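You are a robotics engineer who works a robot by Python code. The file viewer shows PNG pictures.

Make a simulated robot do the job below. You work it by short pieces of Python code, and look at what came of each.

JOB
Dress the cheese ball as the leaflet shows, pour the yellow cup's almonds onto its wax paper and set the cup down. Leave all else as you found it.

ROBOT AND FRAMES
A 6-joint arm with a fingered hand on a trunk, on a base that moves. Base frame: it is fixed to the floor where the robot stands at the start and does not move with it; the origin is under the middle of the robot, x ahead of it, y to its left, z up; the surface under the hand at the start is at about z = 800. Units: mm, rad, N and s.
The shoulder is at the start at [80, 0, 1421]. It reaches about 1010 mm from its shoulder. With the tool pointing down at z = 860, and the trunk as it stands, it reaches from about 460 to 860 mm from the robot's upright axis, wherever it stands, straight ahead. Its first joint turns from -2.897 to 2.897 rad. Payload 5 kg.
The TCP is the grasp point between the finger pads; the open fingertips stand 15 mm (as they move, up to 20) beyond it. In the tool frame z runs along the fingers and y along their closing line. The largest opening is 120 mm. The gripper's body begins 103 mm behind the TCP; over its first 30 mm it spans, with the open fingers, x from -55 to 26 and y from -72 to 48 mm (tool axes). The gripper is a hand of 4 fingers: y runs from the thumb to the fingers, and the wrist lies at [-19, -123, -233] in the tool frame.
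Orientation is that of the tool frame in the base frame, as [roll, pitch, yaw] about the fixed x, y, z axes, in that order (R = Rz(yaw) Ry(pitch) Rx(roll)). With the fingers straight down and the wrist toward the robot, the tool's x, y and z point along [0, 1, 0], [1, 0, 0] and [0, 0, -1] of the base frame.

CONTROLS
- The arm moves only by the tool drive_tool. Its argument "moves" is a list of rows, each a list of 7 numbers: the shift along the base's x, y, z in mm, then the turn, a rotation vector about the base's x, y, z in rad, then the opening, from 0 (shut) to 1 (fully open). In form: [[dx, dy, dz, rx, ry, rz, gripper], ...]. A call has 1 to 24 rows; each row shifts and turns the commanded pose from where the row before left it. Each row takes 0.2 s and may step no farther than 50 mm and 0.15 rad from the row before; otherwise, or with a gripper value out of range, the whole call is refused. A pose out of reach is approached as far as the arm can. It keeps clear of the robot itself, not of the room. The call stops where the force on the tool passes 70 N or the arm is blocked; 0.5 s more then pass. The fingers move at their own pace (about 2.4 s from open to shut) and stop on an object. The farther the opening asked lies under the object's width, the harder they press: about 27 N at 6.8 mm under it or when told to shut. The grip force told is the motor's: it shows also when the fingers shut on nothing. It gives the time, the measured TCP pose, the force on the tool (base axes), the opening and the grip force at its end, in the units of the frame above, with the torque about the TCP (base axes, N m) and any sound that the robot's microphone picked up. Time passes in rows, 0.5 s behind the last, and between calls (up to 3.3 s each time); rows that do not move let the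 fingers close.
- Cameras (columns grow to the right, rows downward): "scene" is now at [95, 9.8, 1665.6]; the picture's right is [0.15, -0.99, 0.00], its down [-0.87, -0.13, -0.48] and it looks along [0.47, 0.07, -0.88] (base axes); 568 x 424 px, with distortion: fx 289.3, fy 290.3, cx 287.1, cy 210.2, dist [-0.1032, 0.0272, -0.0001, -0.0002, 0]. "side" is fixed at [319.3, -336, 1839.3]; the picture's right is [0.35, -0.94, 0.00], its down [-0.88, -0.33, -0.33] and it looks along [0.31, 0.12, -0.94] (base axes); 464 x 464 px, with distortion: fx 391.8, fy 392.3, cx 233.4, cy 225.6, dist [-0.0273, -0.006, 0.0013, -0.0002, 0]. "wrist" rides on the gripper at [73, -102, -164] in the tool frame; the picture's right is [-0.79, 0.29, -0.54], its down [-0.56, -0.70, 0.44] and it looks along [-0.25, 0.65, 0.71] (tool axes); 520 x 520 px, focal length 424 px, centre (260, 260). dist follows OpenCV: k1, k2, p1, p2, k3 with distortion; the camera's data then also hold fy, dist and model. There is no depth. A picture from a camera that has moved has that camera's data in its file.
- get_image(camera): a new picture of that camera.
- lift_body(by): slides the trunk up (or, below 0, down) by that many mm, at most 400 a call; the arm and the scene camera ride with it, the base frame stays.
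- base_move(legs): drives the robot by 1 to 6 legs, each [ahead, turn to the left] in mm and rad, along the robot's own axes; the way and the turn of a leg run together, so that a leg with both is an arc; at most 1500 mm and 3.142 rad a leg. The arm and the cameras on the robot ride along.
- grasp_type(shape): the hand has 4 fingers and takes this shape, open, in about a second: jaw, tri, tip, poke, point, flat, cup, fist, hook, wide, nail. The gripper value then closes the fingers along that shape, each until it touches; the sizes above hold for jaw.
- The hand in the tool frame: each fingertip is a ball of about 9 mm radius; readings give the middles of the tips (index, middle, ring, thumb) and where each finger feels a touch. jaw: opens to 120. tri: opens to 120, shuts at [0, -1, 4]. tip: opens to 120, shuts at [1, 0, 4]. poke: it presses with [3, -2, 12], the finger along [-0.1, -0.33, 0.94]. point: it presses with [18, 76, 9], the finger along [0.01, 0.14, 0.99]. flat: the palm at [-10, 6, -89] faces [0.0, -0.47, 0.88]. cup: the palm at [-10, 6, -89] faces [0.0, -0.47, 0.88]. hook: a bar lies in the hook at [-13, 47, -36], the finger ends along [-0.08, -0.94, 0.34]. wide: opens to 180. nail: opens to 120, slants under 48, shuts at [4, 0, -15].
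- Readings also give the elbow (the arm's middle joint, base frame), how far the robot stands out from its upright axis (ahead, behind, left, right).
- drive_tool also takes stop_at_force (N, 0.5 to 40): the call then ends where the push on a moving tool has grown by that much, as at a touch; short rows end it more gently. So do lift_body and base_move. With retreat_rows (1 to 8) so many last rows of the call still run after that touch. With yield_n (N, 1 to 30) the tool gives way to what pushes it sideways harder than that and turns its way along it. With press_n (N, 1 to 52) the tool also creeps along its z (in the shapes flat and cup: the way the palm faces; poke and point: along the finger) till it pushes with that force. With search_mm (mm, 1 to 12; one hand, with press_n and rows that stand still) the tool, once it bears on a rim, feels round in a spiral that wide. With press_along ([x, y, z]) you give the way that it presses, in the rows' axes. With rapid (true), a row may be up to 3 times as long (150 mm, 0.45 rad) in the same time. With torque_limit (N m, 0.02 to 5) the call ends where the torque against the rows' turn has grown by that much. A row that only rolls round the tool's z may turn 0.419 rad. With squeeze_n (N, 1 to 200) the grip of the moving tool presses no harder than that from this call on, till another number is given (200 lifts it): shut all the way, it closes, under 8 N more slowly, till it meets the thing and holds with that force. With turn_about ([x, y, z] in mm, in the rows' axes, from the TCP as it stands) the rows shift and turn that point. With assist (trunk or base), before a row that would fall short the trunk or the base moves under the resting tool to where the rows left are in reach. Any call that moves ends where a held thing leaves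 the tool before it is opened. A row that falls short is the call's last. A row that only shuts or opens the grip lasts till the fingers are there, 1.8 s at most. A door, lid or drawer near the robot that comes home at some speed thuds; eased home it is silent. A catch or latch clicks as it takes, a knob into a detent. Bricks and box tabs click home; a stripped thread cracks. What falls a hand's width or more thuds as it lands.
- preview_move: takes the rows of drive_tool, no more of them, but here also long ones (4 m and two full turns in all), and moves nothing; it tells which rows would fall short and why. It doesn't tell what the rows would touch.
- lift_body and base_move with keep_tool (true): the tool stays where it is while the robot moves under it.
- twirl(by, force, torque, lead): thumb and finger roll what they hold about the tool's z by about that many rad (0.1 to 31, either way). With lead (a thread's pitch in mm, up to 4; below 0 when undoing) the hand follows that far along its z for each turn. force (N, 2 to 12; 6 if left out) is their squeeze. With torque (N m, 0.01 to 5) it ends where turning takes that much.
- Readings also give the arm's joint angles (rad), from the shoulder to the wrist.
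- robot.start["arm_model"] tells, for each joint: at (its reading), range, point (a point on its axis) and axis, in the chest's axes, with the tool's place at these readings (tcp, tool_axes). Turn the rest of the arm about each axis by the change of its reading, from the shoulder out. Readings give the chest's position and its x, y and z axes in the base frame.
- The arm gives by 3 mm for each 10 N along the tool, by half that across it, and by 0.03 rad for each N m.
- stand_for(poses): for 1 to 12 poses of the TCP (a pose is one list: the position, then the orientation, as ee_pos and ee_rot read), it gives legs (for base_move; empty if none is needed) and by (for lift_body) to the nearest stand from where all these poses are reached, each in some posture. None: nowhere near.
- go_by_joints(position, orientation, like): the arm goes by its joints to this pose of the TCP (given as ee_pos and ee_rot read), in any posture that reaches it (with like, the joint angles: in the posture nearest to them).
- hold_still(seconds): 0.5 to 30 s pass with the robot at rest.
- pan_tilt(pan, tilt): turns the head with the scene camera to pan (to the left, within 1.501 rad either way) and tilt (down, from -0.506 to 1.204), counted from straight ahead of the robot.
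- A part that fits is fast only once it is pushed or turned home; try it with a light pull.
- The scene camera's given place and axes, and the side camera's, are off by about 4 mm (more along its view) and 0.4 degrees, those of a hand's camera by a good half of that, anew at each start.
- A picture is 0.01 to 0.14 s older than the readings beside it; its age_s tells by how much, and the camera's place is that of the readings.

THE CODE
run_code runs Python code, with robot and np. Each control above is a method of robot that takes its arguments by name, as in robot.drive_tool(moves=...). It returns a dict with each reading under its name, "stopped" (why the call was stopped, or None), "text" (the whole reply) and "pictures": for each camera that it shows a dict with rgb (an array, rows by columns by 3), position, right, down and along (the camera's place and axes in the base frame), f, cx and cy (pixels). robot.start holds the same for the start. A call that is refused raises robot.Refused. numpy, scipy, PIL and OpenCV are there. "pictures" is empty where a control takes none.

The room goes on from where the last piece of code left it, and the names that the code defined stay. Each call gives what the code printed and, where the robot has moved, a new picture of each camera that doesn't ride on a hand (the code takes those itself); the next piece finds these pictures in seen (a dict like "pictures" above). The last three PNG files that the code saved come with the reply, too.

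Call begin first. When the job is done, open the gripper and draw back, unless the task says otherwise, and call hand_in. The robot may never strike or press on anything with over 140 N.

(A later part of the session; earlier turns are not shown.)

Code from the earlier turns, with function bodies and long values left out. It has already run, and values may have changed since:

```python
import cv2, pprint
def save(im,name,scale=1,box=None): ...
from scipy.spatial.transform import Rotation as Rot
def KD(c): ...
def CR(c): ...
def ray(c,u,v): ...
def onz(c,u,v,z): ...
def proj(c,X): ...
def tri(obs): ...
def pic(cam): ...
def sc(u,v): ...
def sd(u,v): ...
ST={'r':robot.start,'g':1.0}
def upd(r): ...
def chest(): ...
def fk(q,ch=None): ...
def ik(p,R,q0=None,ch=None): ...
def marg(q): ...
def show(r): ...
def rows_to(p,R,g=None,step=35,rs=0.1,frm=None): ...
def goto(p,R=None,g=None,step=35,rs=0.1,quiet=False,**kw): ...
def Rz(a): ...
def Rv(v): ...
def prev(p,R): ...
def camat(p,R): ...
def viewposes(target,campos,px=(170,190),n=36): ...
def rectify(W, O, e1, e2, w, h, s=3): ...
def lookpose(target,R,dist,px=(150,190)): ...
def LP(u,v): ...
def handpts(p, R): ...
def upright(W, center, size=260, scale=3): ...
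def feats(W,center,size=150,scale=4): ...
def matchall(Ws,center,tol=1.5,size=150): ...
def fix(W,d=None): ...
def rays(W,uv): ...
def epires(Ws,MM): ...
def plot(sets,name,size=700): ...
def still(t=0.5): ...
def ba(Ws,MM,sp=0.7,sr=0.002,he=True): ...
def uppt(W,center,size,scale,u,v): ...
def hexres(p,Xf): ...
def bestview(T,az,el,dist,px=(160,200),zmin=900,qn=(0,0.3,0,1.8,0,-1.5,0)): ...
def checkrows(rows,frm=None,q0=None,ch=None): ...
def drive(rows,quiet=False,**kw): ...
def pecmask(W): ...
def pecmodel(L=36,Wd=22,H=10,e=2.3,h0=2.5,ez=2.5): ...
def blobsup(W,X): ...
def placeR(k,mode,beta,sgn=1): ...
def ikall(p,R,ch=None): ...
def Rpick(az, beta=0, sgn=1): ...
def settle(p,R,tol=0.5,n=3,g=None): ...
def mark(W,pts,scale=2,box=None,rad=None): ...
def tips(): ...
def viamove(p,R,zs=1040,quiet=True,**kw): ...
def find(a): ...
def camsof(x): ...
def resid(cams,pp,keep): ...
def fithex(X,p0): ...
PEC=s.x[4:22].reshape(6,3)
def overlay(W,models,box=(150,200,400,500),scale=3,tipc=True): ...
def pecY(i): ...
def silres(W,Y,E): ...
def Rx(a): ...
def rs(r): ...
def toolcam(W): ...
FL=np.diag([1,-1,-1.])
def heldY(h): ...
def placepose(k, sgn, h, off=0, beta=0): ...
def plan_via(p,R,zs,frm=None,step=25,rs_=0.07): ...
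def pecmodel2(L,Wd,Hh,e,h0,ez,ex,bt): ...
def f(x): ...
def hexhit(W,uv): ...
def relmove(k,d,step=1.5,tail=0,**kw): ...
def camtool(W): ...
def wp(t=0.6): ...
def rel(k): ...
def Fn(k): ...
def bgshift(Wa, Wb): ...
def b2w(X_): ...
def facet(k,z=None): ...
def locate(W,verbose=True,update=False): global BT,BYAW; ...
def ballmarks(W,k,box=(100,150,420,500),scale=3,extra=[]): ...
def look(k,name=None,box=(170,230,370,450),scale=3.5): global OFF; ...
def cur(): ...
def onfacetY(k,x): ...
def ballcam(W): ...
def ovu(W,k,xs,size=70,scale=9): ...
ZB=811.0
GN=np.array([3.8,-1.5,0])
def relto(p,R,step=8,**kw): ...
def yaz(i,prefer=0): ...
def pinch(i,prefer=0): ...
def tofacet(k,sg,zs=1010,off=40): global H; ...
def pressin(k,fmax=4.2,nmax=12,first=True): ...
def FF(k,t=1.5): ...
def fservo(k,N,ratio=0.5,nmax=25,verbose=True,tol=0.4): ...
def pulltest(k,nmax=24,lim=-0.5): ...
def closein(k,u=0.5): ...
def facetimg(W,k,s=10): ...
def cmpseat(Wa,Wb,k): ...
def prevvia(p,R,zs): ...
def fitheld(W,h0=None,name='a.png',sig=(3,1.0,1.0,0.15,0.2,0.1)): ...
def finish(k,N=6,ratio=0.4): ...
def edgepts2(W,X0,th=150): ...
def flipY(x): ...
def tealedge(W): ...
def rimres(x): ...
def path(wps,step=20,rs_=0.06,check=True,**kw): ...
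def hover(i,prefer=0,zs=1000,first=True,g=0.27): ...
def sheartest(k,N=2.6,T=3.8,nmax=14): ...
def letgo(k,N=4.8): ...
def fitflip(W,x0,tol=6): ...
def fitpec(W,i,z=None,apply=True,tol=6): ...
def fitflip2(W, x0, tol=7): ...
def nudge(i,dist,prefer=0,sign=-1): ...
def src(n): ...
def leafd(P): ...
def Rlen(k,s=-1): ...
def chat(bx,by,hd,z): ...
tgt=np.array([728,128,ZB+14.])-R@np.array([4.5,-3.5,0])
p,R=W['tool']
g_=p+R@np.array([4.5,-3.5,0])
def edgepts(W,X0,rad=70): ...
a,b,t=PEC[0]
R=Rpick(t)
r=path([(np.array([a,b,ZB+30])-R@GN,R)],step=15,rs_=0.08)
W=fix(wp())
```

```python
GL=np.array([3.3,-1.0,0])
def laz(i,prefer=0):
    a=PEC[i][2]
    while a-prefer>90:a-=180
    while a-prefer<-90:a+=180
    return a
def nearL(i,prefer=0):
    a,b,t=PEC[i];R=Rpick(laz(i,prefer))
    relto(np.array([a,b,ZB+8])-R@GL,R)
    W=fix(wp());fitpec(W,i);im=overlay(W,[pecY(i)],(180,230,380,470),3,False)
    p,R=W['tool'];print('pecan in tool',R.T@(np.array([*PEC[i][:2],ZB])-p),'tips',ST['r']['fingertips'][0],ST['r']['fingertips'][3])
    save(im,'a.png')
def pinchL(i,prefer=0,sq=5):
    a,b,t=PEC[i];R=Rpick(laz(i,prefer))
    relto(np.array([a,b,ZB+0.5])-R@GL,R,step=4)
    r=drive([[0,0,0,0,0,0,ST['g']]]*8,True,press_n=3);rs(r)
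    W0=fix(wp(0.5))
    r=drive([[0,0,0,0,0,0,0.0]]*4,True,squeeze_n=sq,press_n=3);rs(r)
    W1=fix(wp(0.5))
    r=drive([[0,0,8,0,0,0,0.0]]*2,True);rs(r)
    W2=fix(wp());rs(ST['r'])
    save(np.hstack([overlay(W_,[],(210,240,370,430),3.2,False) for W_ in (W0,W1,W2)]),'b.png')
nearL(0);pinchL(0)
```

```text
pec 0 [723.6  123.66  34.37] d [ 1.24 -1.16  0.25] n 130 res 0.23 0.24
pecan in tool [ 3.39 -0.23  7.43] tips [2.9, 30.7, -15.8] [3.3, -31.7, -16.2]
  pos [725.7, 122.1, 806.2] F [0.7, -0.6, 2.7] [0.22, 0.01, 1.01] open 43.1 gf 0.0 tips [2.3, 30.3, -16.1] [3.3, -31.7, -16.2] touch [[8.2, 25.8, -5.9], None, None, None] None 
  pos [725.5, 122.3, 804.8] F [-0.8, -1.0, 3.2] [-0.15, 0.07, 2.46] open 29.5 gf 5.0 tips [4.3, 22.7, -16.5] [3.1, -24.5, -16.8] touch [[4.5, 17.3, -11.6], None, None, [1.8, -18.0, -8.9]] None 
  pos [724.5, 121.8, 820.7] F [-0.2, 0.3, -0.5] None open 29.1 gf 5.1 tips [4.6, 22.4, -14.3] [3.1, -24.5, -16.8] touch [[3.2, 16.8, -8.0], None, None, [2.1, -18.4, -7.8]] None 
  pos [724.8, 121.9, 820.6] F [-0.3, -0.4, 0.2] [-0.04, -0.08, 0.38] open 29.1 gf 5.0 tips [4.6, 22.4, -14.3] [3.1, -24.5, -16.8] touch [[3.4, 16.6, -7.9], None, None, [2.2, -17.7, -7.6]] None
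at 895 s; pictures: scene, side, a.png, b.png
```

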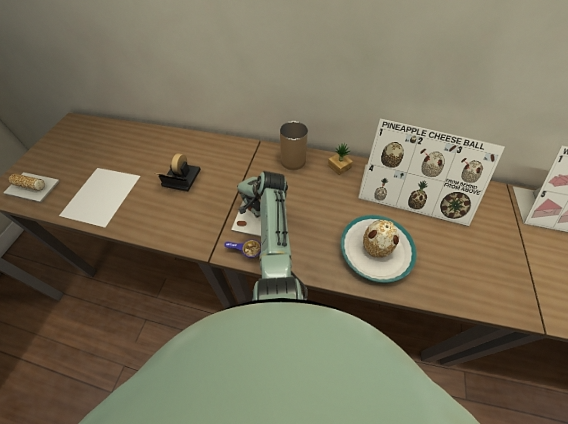

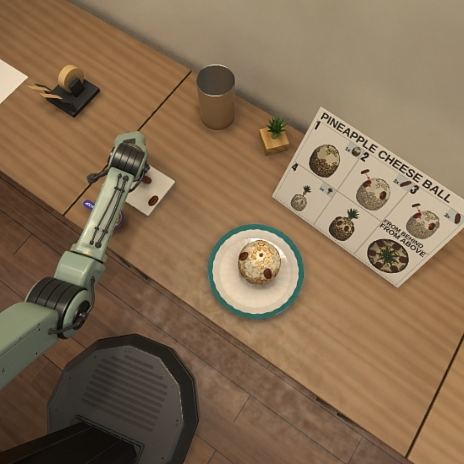

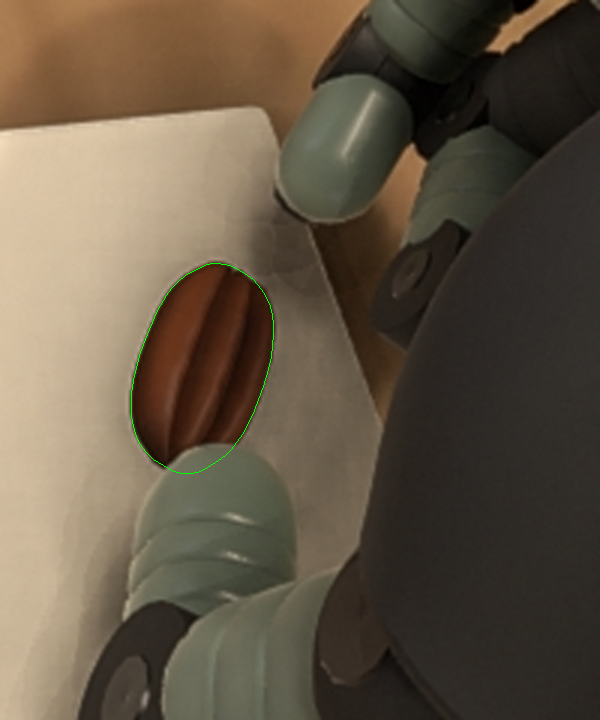

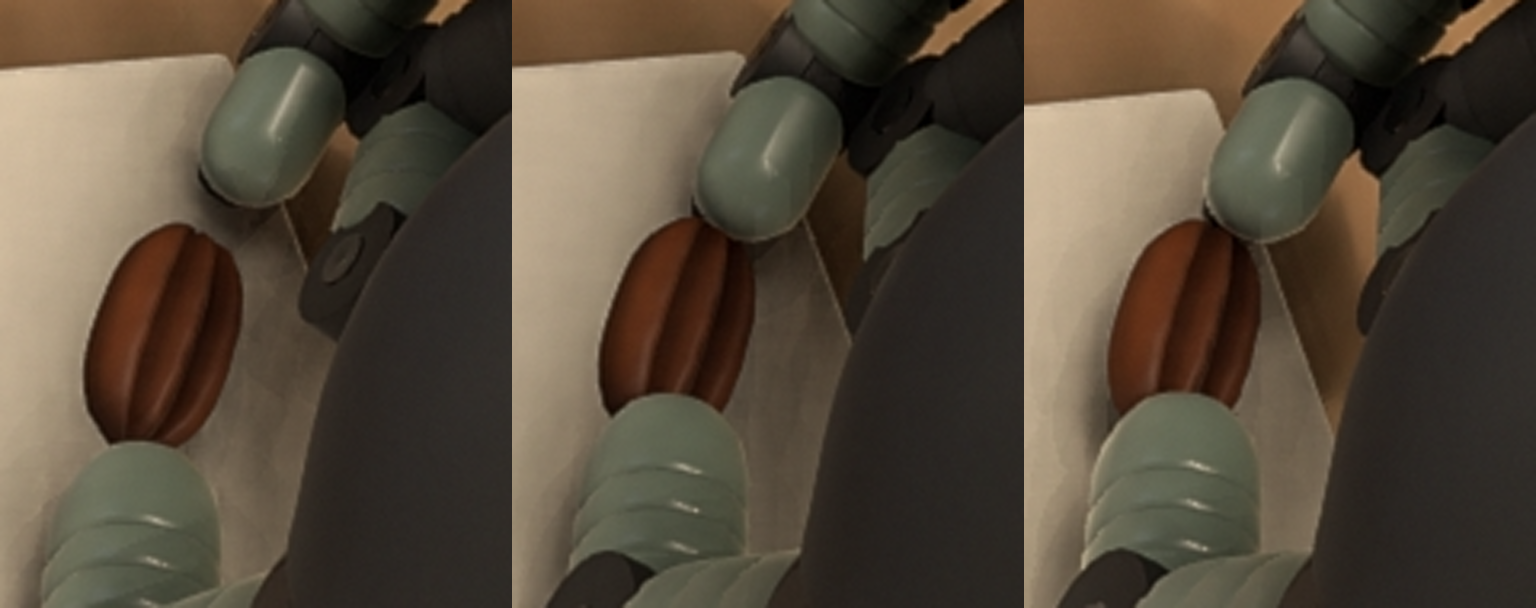

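```python
FLW=FL.copy();FLL=np.array([[0,1,0],[1,0,0],[0,0,-1.]]);FL=FLL
W=fix(wp());h1=fitheld(W,np.array([3.3,-1,-8,0,0,0.]),name='a.png',sig=(2,1,1,0.08,0.2,0.15))
still(4)
W=fix(wp());h2=fitheld(W,h1,name='b.png',sig=(2,1,1,0.08,0.2,0.15));rs(ST['r'])
```

```text
held [ 4.25 -0.76 -7.95] [ 1.72 -0.14 -1.8 ] n 81 sd 0.13
held [ 4.25 -0.72 -7.93] [ 1.98 -0.21 -1.71] n 76 sd 0.11
  pos [724.8, 121.9, 820.6] F [0.4, 0.6, 0.1] [0.0, -0.45, 0.24] open 29.1 gf 4.9 tips [4.6, 22.4, -14.3] [3.1, -24.5, -16.8] touch [[3.0, 17.0, -8.3], None, None, [2.3, -18.1, -8.0]] None
at 900 s; pictures: scene, side, a.png, b.png
```

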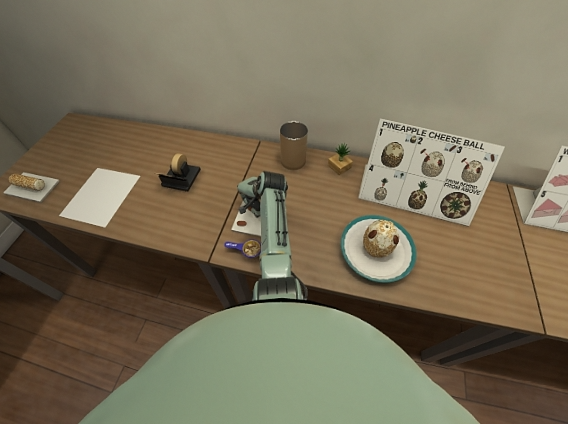

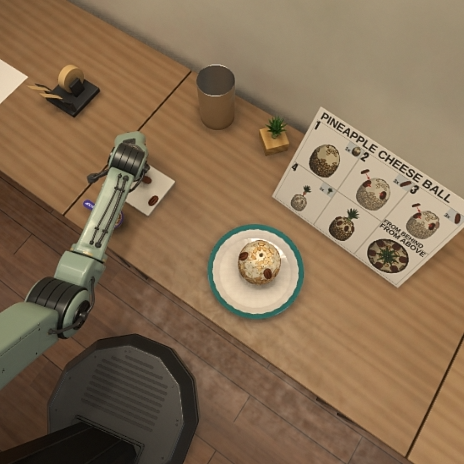

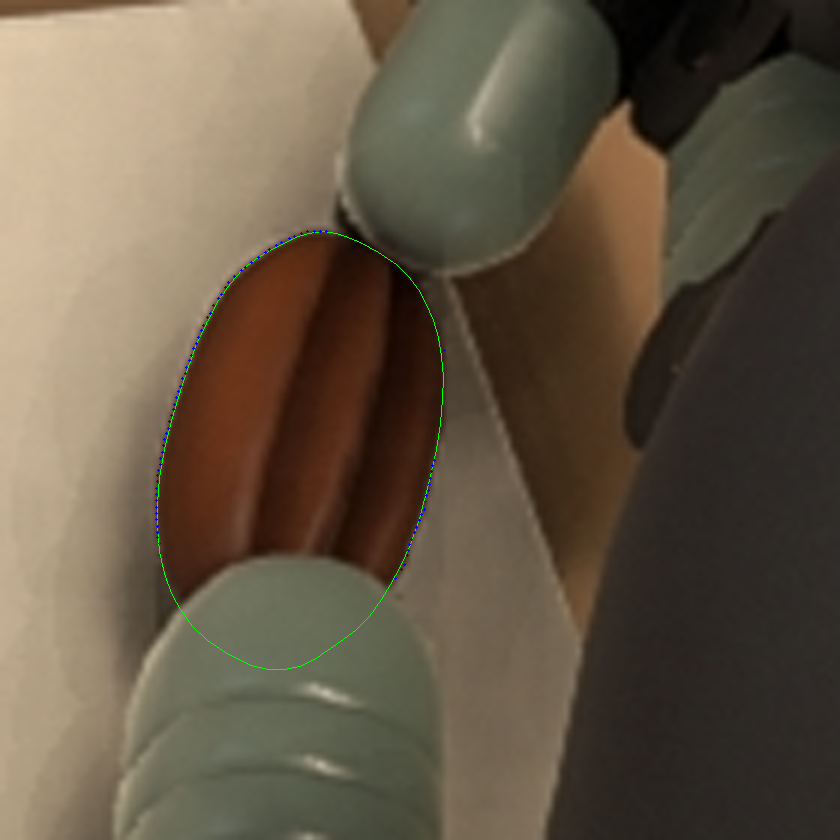

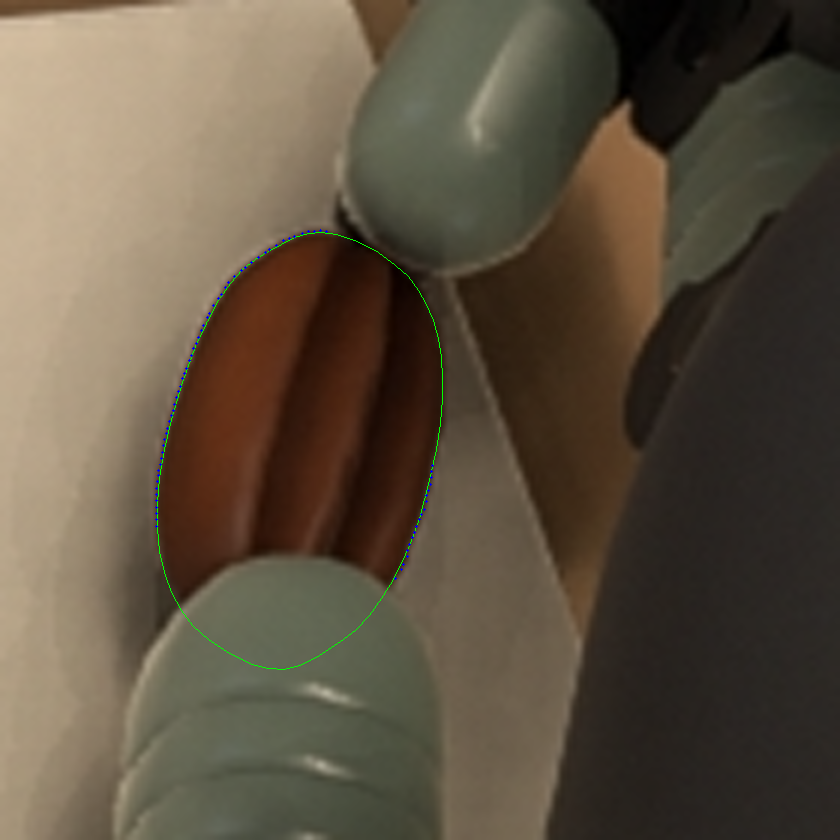

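```python
H0=np.array([4.2,-0.7,-7.9,0,0,0.]);H=H0.copy()
p,R=placepose(0,-1,H,40)
print(p,checkrows(plan_via(p,R,1000)))
r=viamove(p,R,zs=1000);rs(r)
W,im=look(0,'b.png',(60,170,420,520),2.5)
h=fitheld(W,H,sig=(2,1,1,0.08,0.2,0.15))
```

```text
[ 503.28 -291.79  922.43] (np.float64(77.98201455478399), 4.440892098500626e-16, array([ 0.44,  0.01,  0.  ,  2.02, -0.1 , -1.6 , -3.  ]), np.float64(1020.4171624659124))
Traceback (most recent call last):
  File "code112", line 4, in <module>
    r=viamove(p,R,zs=1000);rs(r)
  File "code25", line 10, in viamove
    if e>1 or m<0.03: raise RuntimeError(f'path bad {e} {m} {q}')
                      ^^^^^^^^^^^^^^^^^^^^^^^^^^^^^^^^^^^^^^^^^^^
RuntimeError: path bad 77.98201455478399 4.440892098500626e-16 [ 0.44  0.01  0.    2.02 -0.1  -1.6  -3.  ]
at 900 s; pictures: none, as the robot has not moved
```

```python
def jrows(q1,q0=None,step=22,rs_=0.08,ch=None):
    q0=np.array(ST['r']['joint angles'] if q0 is None else q0,float);n=4
    while True:
        Ps=[fk(q0+(q1-q0)*t,ch)[:2] for t in np.linspace(0,1,n+1)]
        rows=[[*map(float,b[0]-a[0]),*map(float,Rot.from_matrix(b[1]@a[1].T).as_rotvec()),float(ST['g'])] for a,b in zip(Ps,Ps[1:])]
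        A=np.array(rows)
        if np.linalg.norm(A[:,:3],axis=1).max()<=step and np.linalg.norm(A[:,3:6],axis=1).max()<=rs_: break
        n+=2
    return rows,Ps
def pathinfo(Ps):
    HP=np.vstack([handpts(*P) for P in Ps])
    print('n',len(Ps),'min z',HP[:,2].min().round(),'leaf',leafd(HP).min().round(),'tcp',[np.round(P[0]).tolist() for P in Ps[::max(1,len(Ps)//6)]])
print(ST['r']['joint angles'])
p1=np.array([680,80,1010.]);R1=cur()[1];q1,e=ik(p1,R1);print(q1,e)
p,R=placepose(0,-1,H,40);pu=p+[0,0,90]
qs=ikall(pu,R);print(qs, ikall(p,R))
rows,Ps=jrows(qs[0],q1);pathinfo(Ps)
p_,R_=placepose(0,1,H,0);print('thumb below',ikall(p_,R_),ikall(p_,R_,(chest()[0]+[0,0,-150],chest()[1])))
```

```text
[-0.073, 0.461, 0.0, 1.143, 0.356, -1.063, -0.616]
[ 0.    0.45  0.    1.74  0.35 -1.64 -0.48] 5.563745366746437e-13
[array([ 0.67,  0.15,  0.  ,  2.17,  0.17, -1.95,  2.82])] [array([ 0.67,  0.04,  0.  ,  2.01,  0.16, -1.68,  2.78])]
n 51 min z 976.0 leaf 250.0 tcp [[680.0, 80.0, 1010.0], [661.0, 33.0, 1010.0], [649.0, -16.0, 1015.0], [637.0, -74.0, 1019.0], [617.0, -142.0, 1021.0], [580.0, -213.0, 1020.0], [521.0, -278.0, 1014.0]]
thumb below [array([ 0.91, -0.1 ,  0.  ,  1.47, -1.14,  0.73,  1.11]), array([ 0.91, -0.1 ,  0.  ,  1.47,  2.  , -0.73, -2.03])] [array([ 0.91, -0.13,  0.  ,  1.95,  1.45, -0.65, -1.33]), array([ 0.91, -0.13,  0.  ,  1.95, -1.69,  0.65,  1.81])]
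at 900 s; pictures: none, as the robot has not moved
```

```python
r=upd(robot.lift_body(by=45));rs(r)
r=path([([680,80,1010.],None)],step=20);rs(r)
p,R=placepose(0,-1,H,40);pu=p+[0,0,85]
qs=ikall(pu,R);print(qs)
rows,Ps=jrows(qs[0]);pathinfo(Ps)
r=drive(rows,True);rs(r);print(r['joint angles'])
if not r['stopped']:
    r=path([(p,R)],step=15);rs(r)
    W,im=look(0,'b.png',(60,170,420,520),2.5)
    h=fitheld(W,H,sig=(2,1,1,0.08,0.2,0.15))
```

```text
pos [725.7, 122.2, 864.5] F [0.7, 0.7, 0.5] None open 29.1 gf 5.0 tips [4.6, 22.4, -14.3] [3.1, -24.5, -16.8] touch [[2.2, 16.8, -8.5], None, None, [2.1, -17.1, -8.1]] None 
  pos [680.1, 79.0, 1012.5] F [-0.4, 1.2, -0.7] None open 29.1 gf 4.7 tips [4.6, 22.4, -14.3] [3.1, -24.5, -16.8] touch [[3.6, 16.5, -8.1], None, None, [1.8, -18.5, -7.0]] None 
[array([ 0.67,  0.09,  0.  ,  2.09,  0.16, -1.8 ,  2.8 ])]
n 51 min z 971.0 leaf 249.0 tcp [[681.0, 79.0, 1013.0], [662.0, 32.0, 1011.0], [649.0, -17.0, 1014.0], [637.0, -75.0, 1017.0], [617.0, -142.0, 1018.0], [580.0, -213.0, 1016.0], [521.0, -278.0, 1009.0]]
  pos [503.9, -291.1, 1005.8] F [-0.3, 0.0, 0.0] None open 28.9 gf 5.3 tips [4.6, 22.4, -14.3] [3.1, -24.5, -16.8] touch [[3.0, 17.5, -8.6], None, None, [2.1, -17.6, -7.0]] None 
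[0.67, 0.079, 0.0, 2.089, 0.159, -1.787, 2.798]
  pos [502.7, -290.8, 923.1] F [0.6, 0.6, -0.5] None open 28.9 gf 4.9 tips [4.6, 22.4, -14.3] [3.1, -24.5, -16.8] touch [[2.7, 17.3, -6.7], None, None, [1.6, -18.7, -7.9]] None 
locate 274 ball [15.54 -3.98 -0.27] yaw -2.04 res 0.16
rel [ 1.98 -1.01 42.36] F(rt,up,n) [0.26 0.21 0.05] open 28.4 touch [[2.6, 16.7, -7.1], None, None, [1.6, -18.6, -7.2]]
held [ 4.47 -0.49 -7.88] [ 4.05  0.9  -0.59] n 86 sd 0.19
at 916 s; pictures: scene, side, b.png, a.png
```

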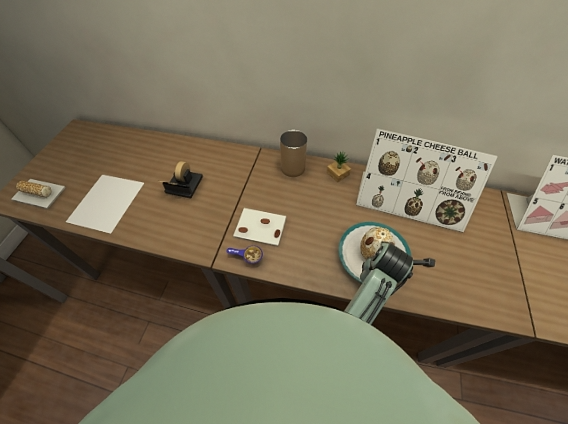

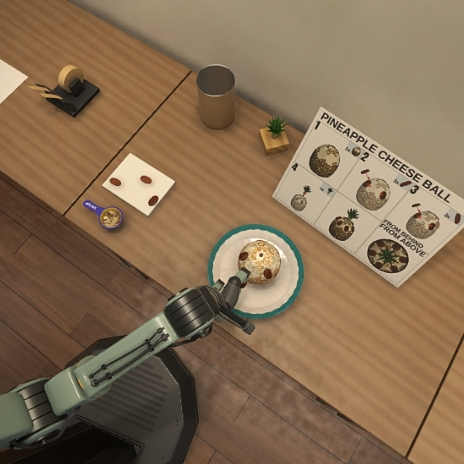

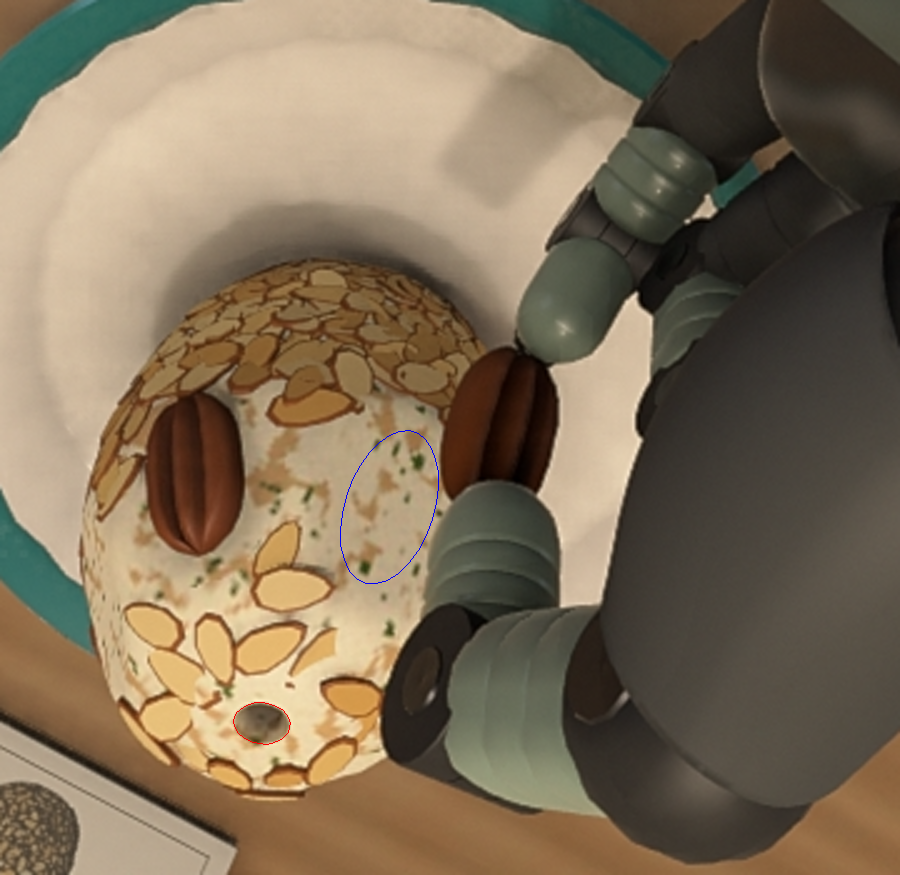

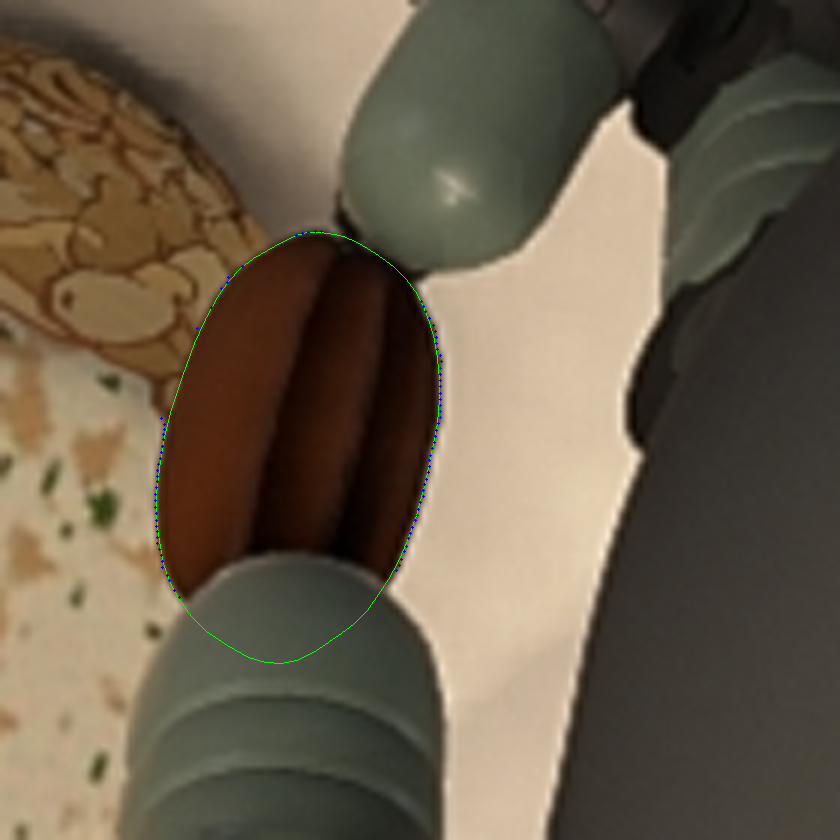

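```python
H=np.array([4.4,-0.6,-7.9,0,0,0.])
p,R=placepose(0,-1,np.r_[H[:3],np.radians(1.5),0,np.radians(-1)],40)
p0,R0=ST['W']['tool'];print('rot err',np.degrees(Rot.from_matrix(R0.T@R).as_rotvec()))
relto(p0,R)
W,im=look(0)
im=closein(0,u=0.0);save(im,'a.png')
```

```text
rot err [-1.67  0.49  1.48]
locate 225 ball [14.4  -3.35 -0.55] yaw -2.2 res 0.17
rel [ 2.21 -0.77 42.19] F(rt,up,n) [-0.19  0.01  0.2 ] open 27.3 touch [[2.8, 15.5, -7.1], None, None, [1.8, -19.2, -6.9]]
locate 127 ball [14.99 -3.47  0.23] yaw -2.04 res 0.26
rel [-0.58 -0.74 10.1 ] F(rt,up,n) [-0.12  0.3   0.14] open 27.3 touch [[3.7, 16.0, -6.9], None, None, [2.5, -18.9, -7.2]]
locate 120 ball [14.72 -3.8   0.9 ] yaw -2.13 res 0.25
rel [ 0.41 -0.74  2.5 ] F(rt,up,n) [-0.09  0.12 -0.19] open 27.3 touch [[3.1, 16.1, -7.1], None, None, [1.8, -18.7, -7.6]]
locate 108 ball [14.82 -3.76 -0.18] yaw -2.07 res 0.24
rel [ 0.16 -0.46  1.63] F(rt,up,n) [ 0.15 -0.48 -0.34] open 27.5 touch [[2.4, 17.6, -6.9], None, None, [1.9, -17.6, -6.3]]
at 923 s; pictures: scene, side, a.png
```

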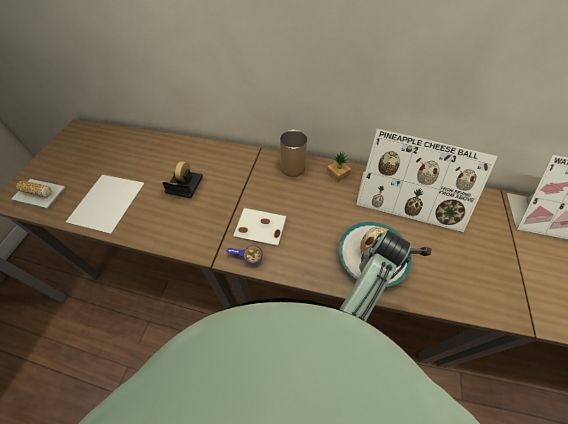

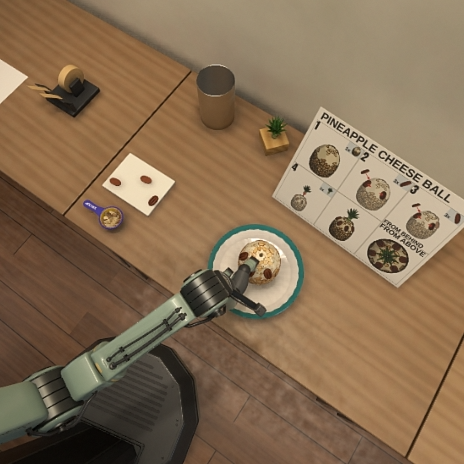

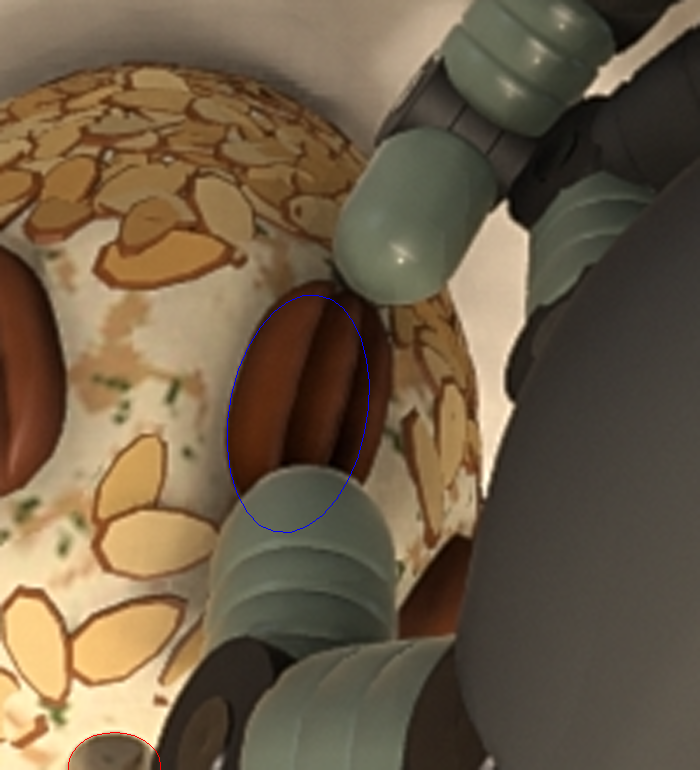

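```python
F=fservo(0,5.5,ratio=0.35)
W,im=look(0,'a.png');rs(ST['r'])
try: h=fitheld(W,H,name='b.png',sig=(2,1,1,0.08,0.2,0.15))
except Exception as e: print(e)
```

```text
0 [ 0.   0.  -0.6] [ 0.17 -0.09  0.74] 27.5  []
1 [ 0.   0.  -0.6] [ 0.34 -0.45  0.89] 27.1  []
2 [ 0.05 -0.28 -0.45] [-1.35  0.74  2.4 ] 27.8  []
3 [-0.2  -0.14 -0.45] [-0.68  1.46  3.02] 27.8  []
4 [-0.1  -0.03 -0.45] [-0.65  1.38  2.93] 28.3  []
5 [-0.1  -0.04 -0.45] [-0.28  1.4   3.34] 28.4  []
6 [-0.04 -0.07 -0.45] [-0.34  2.89  4.17] 28.7  []
7 [-0.05  0.21 -0.45] [-0.94  1.11  3.35] 28.6  []
8 [-0.14 -0.13 -0.45] [-0.16  2.56  4.97] 29.2  []
9 [-0.02  0.14 -0.45] [0.   2.41 5.66] 29.2  []
locate 129 ball [15.1  -3.76 -0.46] yaw -2.02 res 0.28
rel [-0.28 -0.1   0.21] F(rt,up,n) [0.49 2.51 5.18] open 29.2 touch [[4.0, 17.6, -8.1], None, None, [1.8, -18.1, -6.7]]
  pos [538.1, -300.2, 903.0] F [-2.8, 0.5, 5.0] [-3.25, 0.41, 4.76] open 29.2 gf 4.4 tips [4.1, 23.5, -14.9] [3.5, -24.7, -17.1] touch [[4.0, 17.6, -8.1], None, None, [1.8, -18.1, -6.7]] None 
held [ 4.99 -0.92 -7.54] [ 1.96  0.96 -1.27] n 76 sd 0.13
at 933 s; pictures: scene, side, a.png, b.png
```

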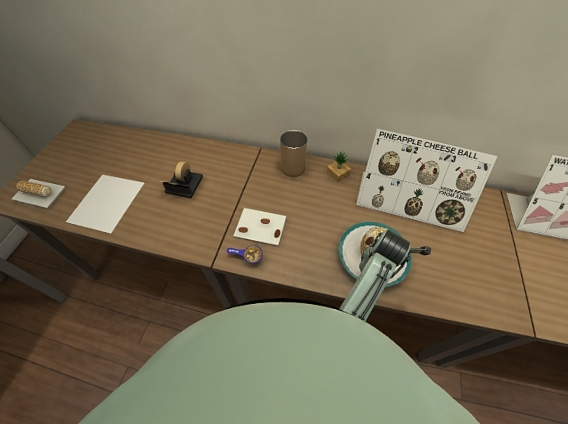

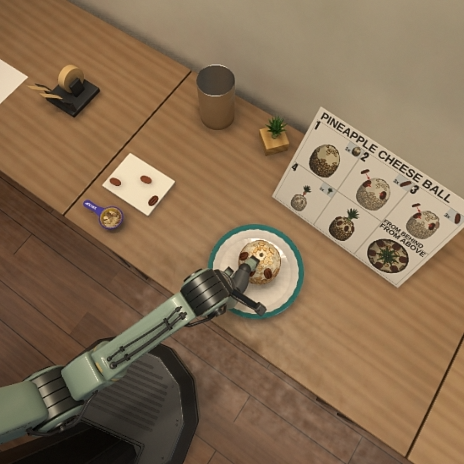

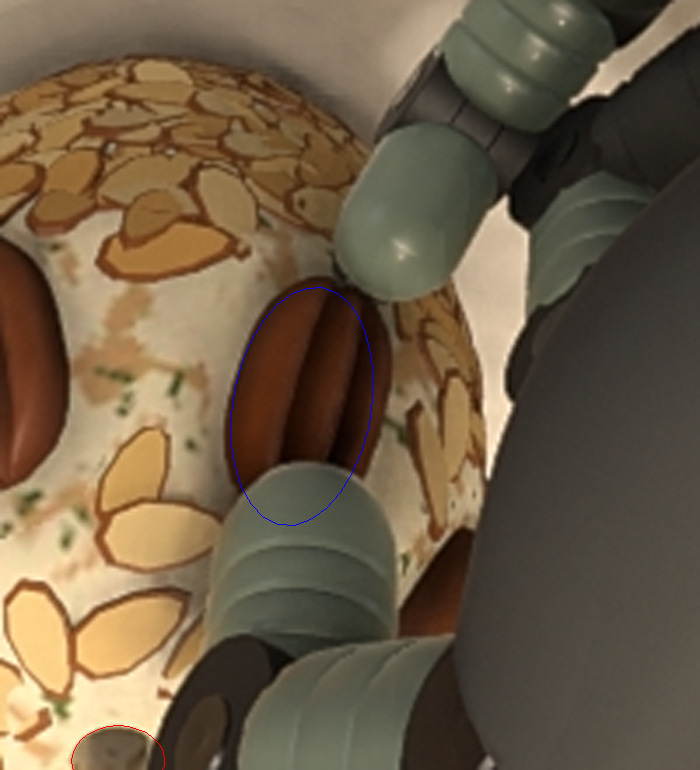

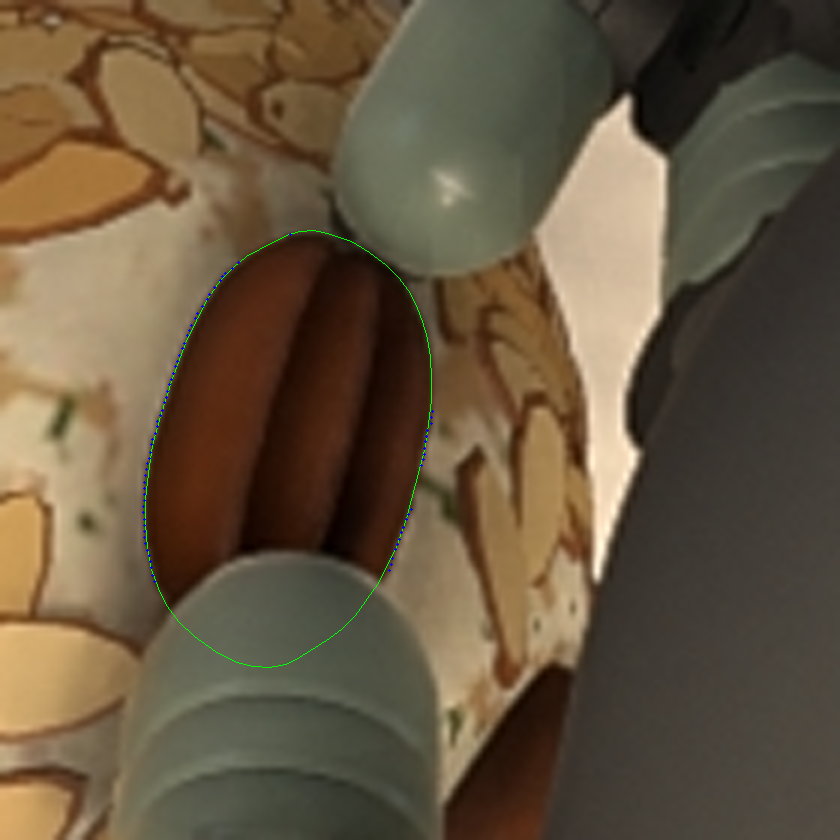

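```python
F=fservo(0,7.2,ratio=0.42)
still(2)
W1,im1=look(0);rs(ST['r'])
r=drive([[0,0,0,0,0,0,0.30]],True);rs(r)
W2,im2=look(0);rs(ST['r'])
save(np.hstack([im1,im2]),'a.png');save(cmpseat(W1,W2,0),'b.png')
```

```text
0 [-0.05 -0.14 -0.45] [0.14 2.47 5.39] 29.2  []
1 [ 0.02 -0.09 -0.45] [0.32 3.63 6.64] 29.0  []
2 [ 0.05  0.13 -0.45] [-1.16  2.72  6.29] 29.0  []
3 [-0.17 -0.07 -0.45] [0.12 3.11 7.37] 29.3  []
locate 108 ball [16.61 -3.69 -0.07] yaw -2.12 res 0.24
rel [-0.36 -0.25 -0.15] F(rt,up,n) [0.39 3.29 8.11] open 29.3 touch [[4.4, 16.5, -8.3], None, None, [3.3, -17.2, -7.8]]
  pos [540.2, -300.8, 903.0] F [-5.1, 1.8, 7.4] [-5.28, 1.1, 6.9] open 29.3 gf 5.0 tips [4.1, 23.5, -14.9] [3.5, -24.7, -17.1] touch [[4.4, 16.5, -8.3], None, None, [3.3, -17.2, -7.8]] None 
  pos [540.1, -300.8, 903.1] F [-0.5, 0.1, -0.2] [-0.27, 0.15, -0.15] open 36.0 gf 0.1 tips [2.6, 27.5, -14.9] [3.1, -27.5, -16.7] touch None None 
locate 108 ball [17.17 -3.33  0.55] yaw -2.01 res 0.24
rel [-0.29 -0.25 -0.09] F(rt,up,n) [ 0.19 -0.05  0.12] open 36.1 touch None
  pos [540.0, -300.8, 903.1] F [-1.1, 0.3, -0.3] [-0.18, -0.15, 0.02] open 36.1 gf 0.0 tips [2.6, 27.5, -14.9] [3.1, -27.5, -16.7] touch None None
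at 942 s; pictures: scene, side, a.png, b.png
```

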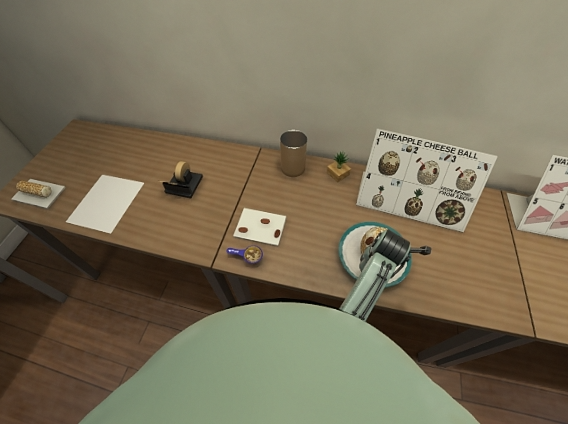

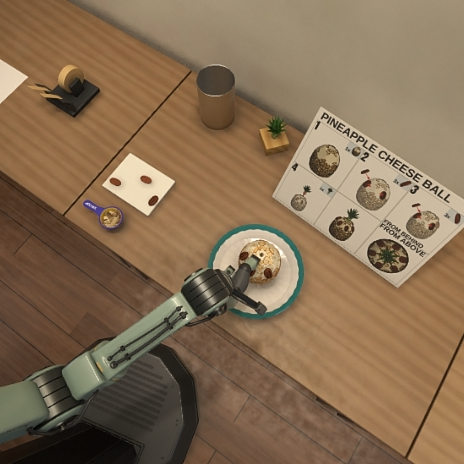

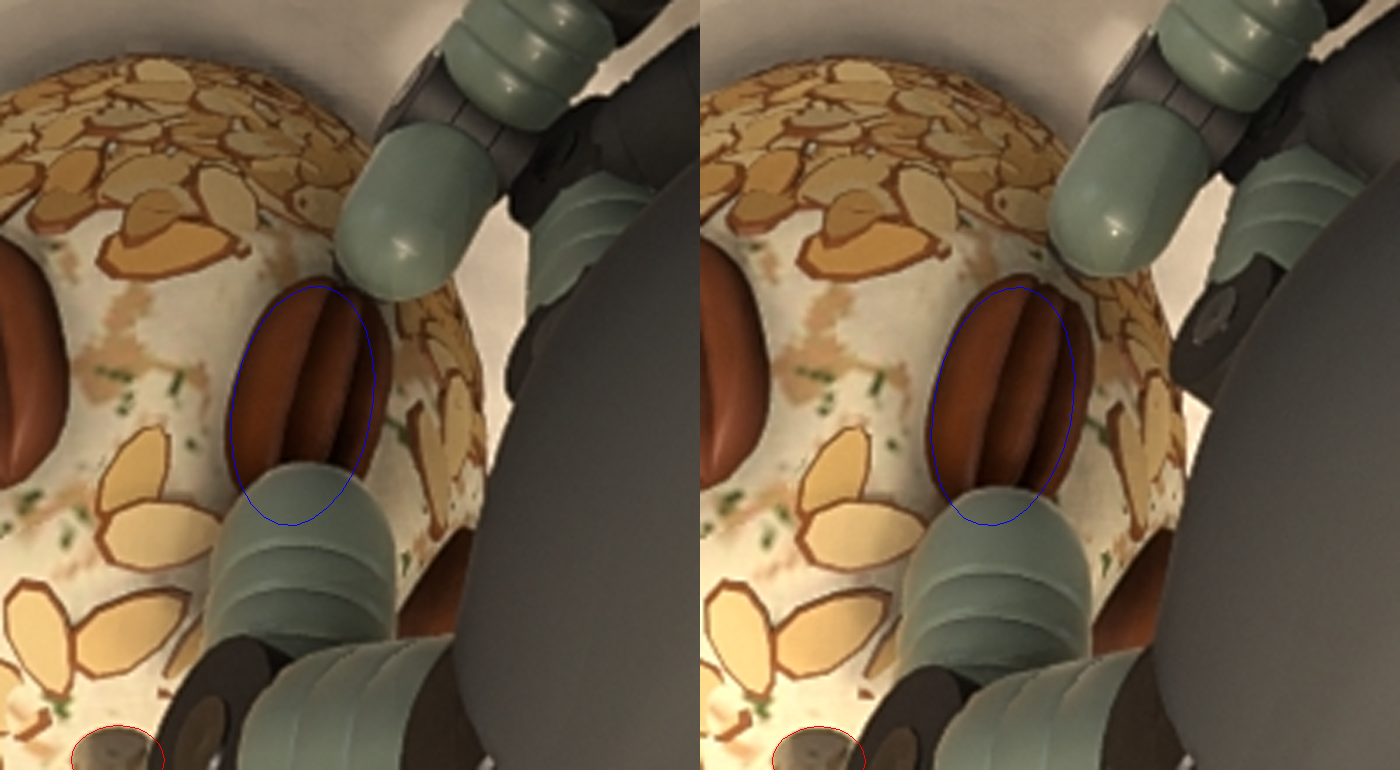

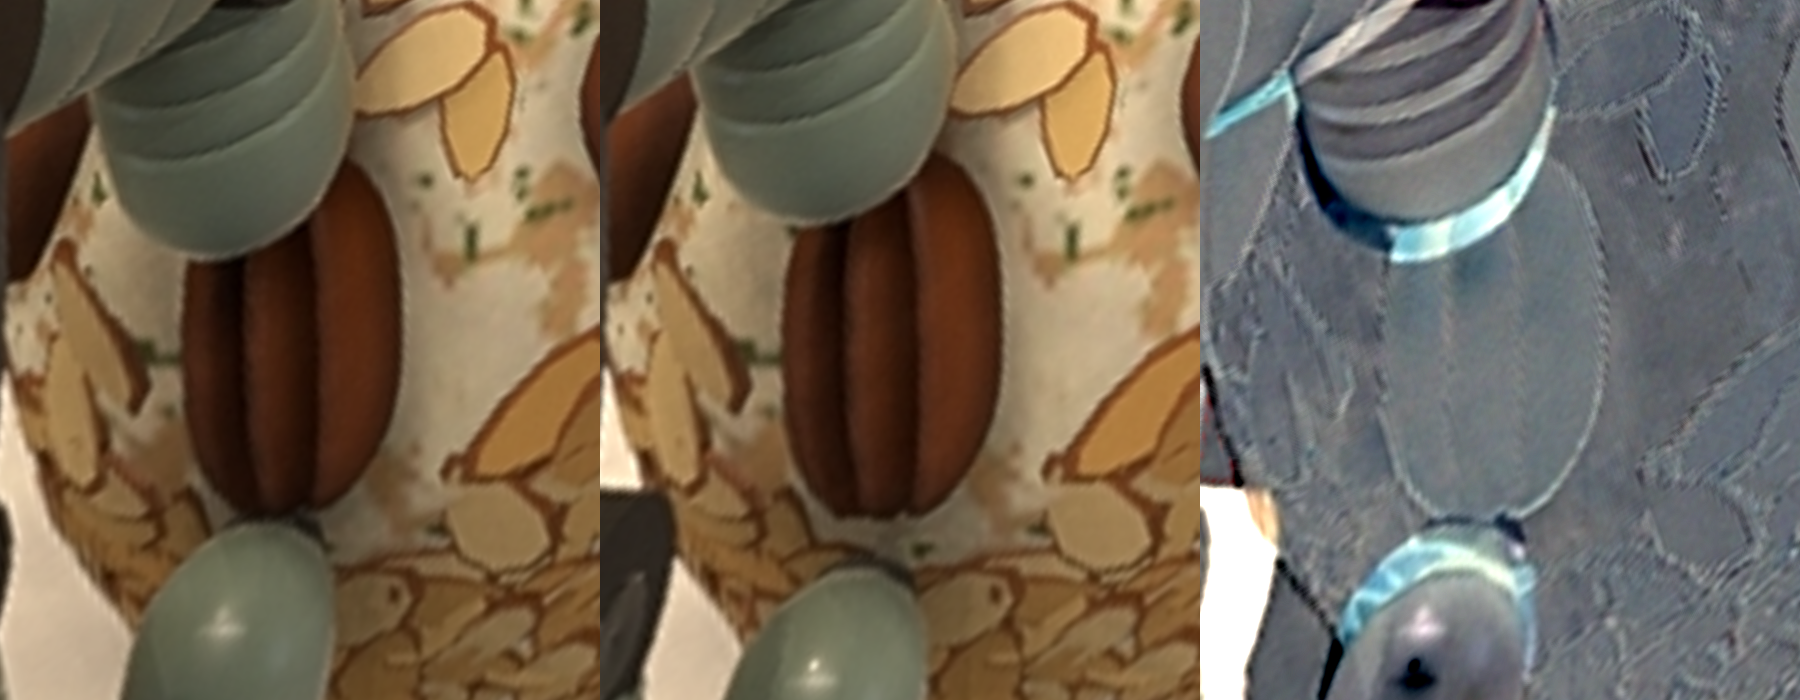

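```python
still(3)
W3,im3=look(0)
r=drive([[0,0,0,0,0,0,0.36]],True);rs(r)
relmove(0,[0,0,10],step=2);relmove(0,[0,0,32],step=7)
W4,im4=look(0,'a.png',(60,170,420,520),2.5)
save(cmpseat(W2,W3,0),'b.png')
```

```text
locate 119 ball [17.12 -3.37  0.47] yaw -2.02 res 0.27
rel [-0.32 -0.24 -0.14] F(rt,up,n) [ 0.46  0.03 -0.06] open 36.1 touch None
  pos [540.0, -300.8, 903.0] F [-0.7, 0.0, -0.1] [-0.23, 0.34, 0.03] open 43.7 gf 0.1 tips [4.0, 31.0, -14.5] [2.7, -31.8, -17.2] touch None None 
locate 193 ball [15.27 -4.8  -0.24] yaw -1.98 res 0.24
rel [-0.3  -1.81 38.39] F(rt,up,n) [-0.24  0.04 -0.01] open 44.0 touch None
at 950 s; pictures: scene, side, a.png, b.png
```

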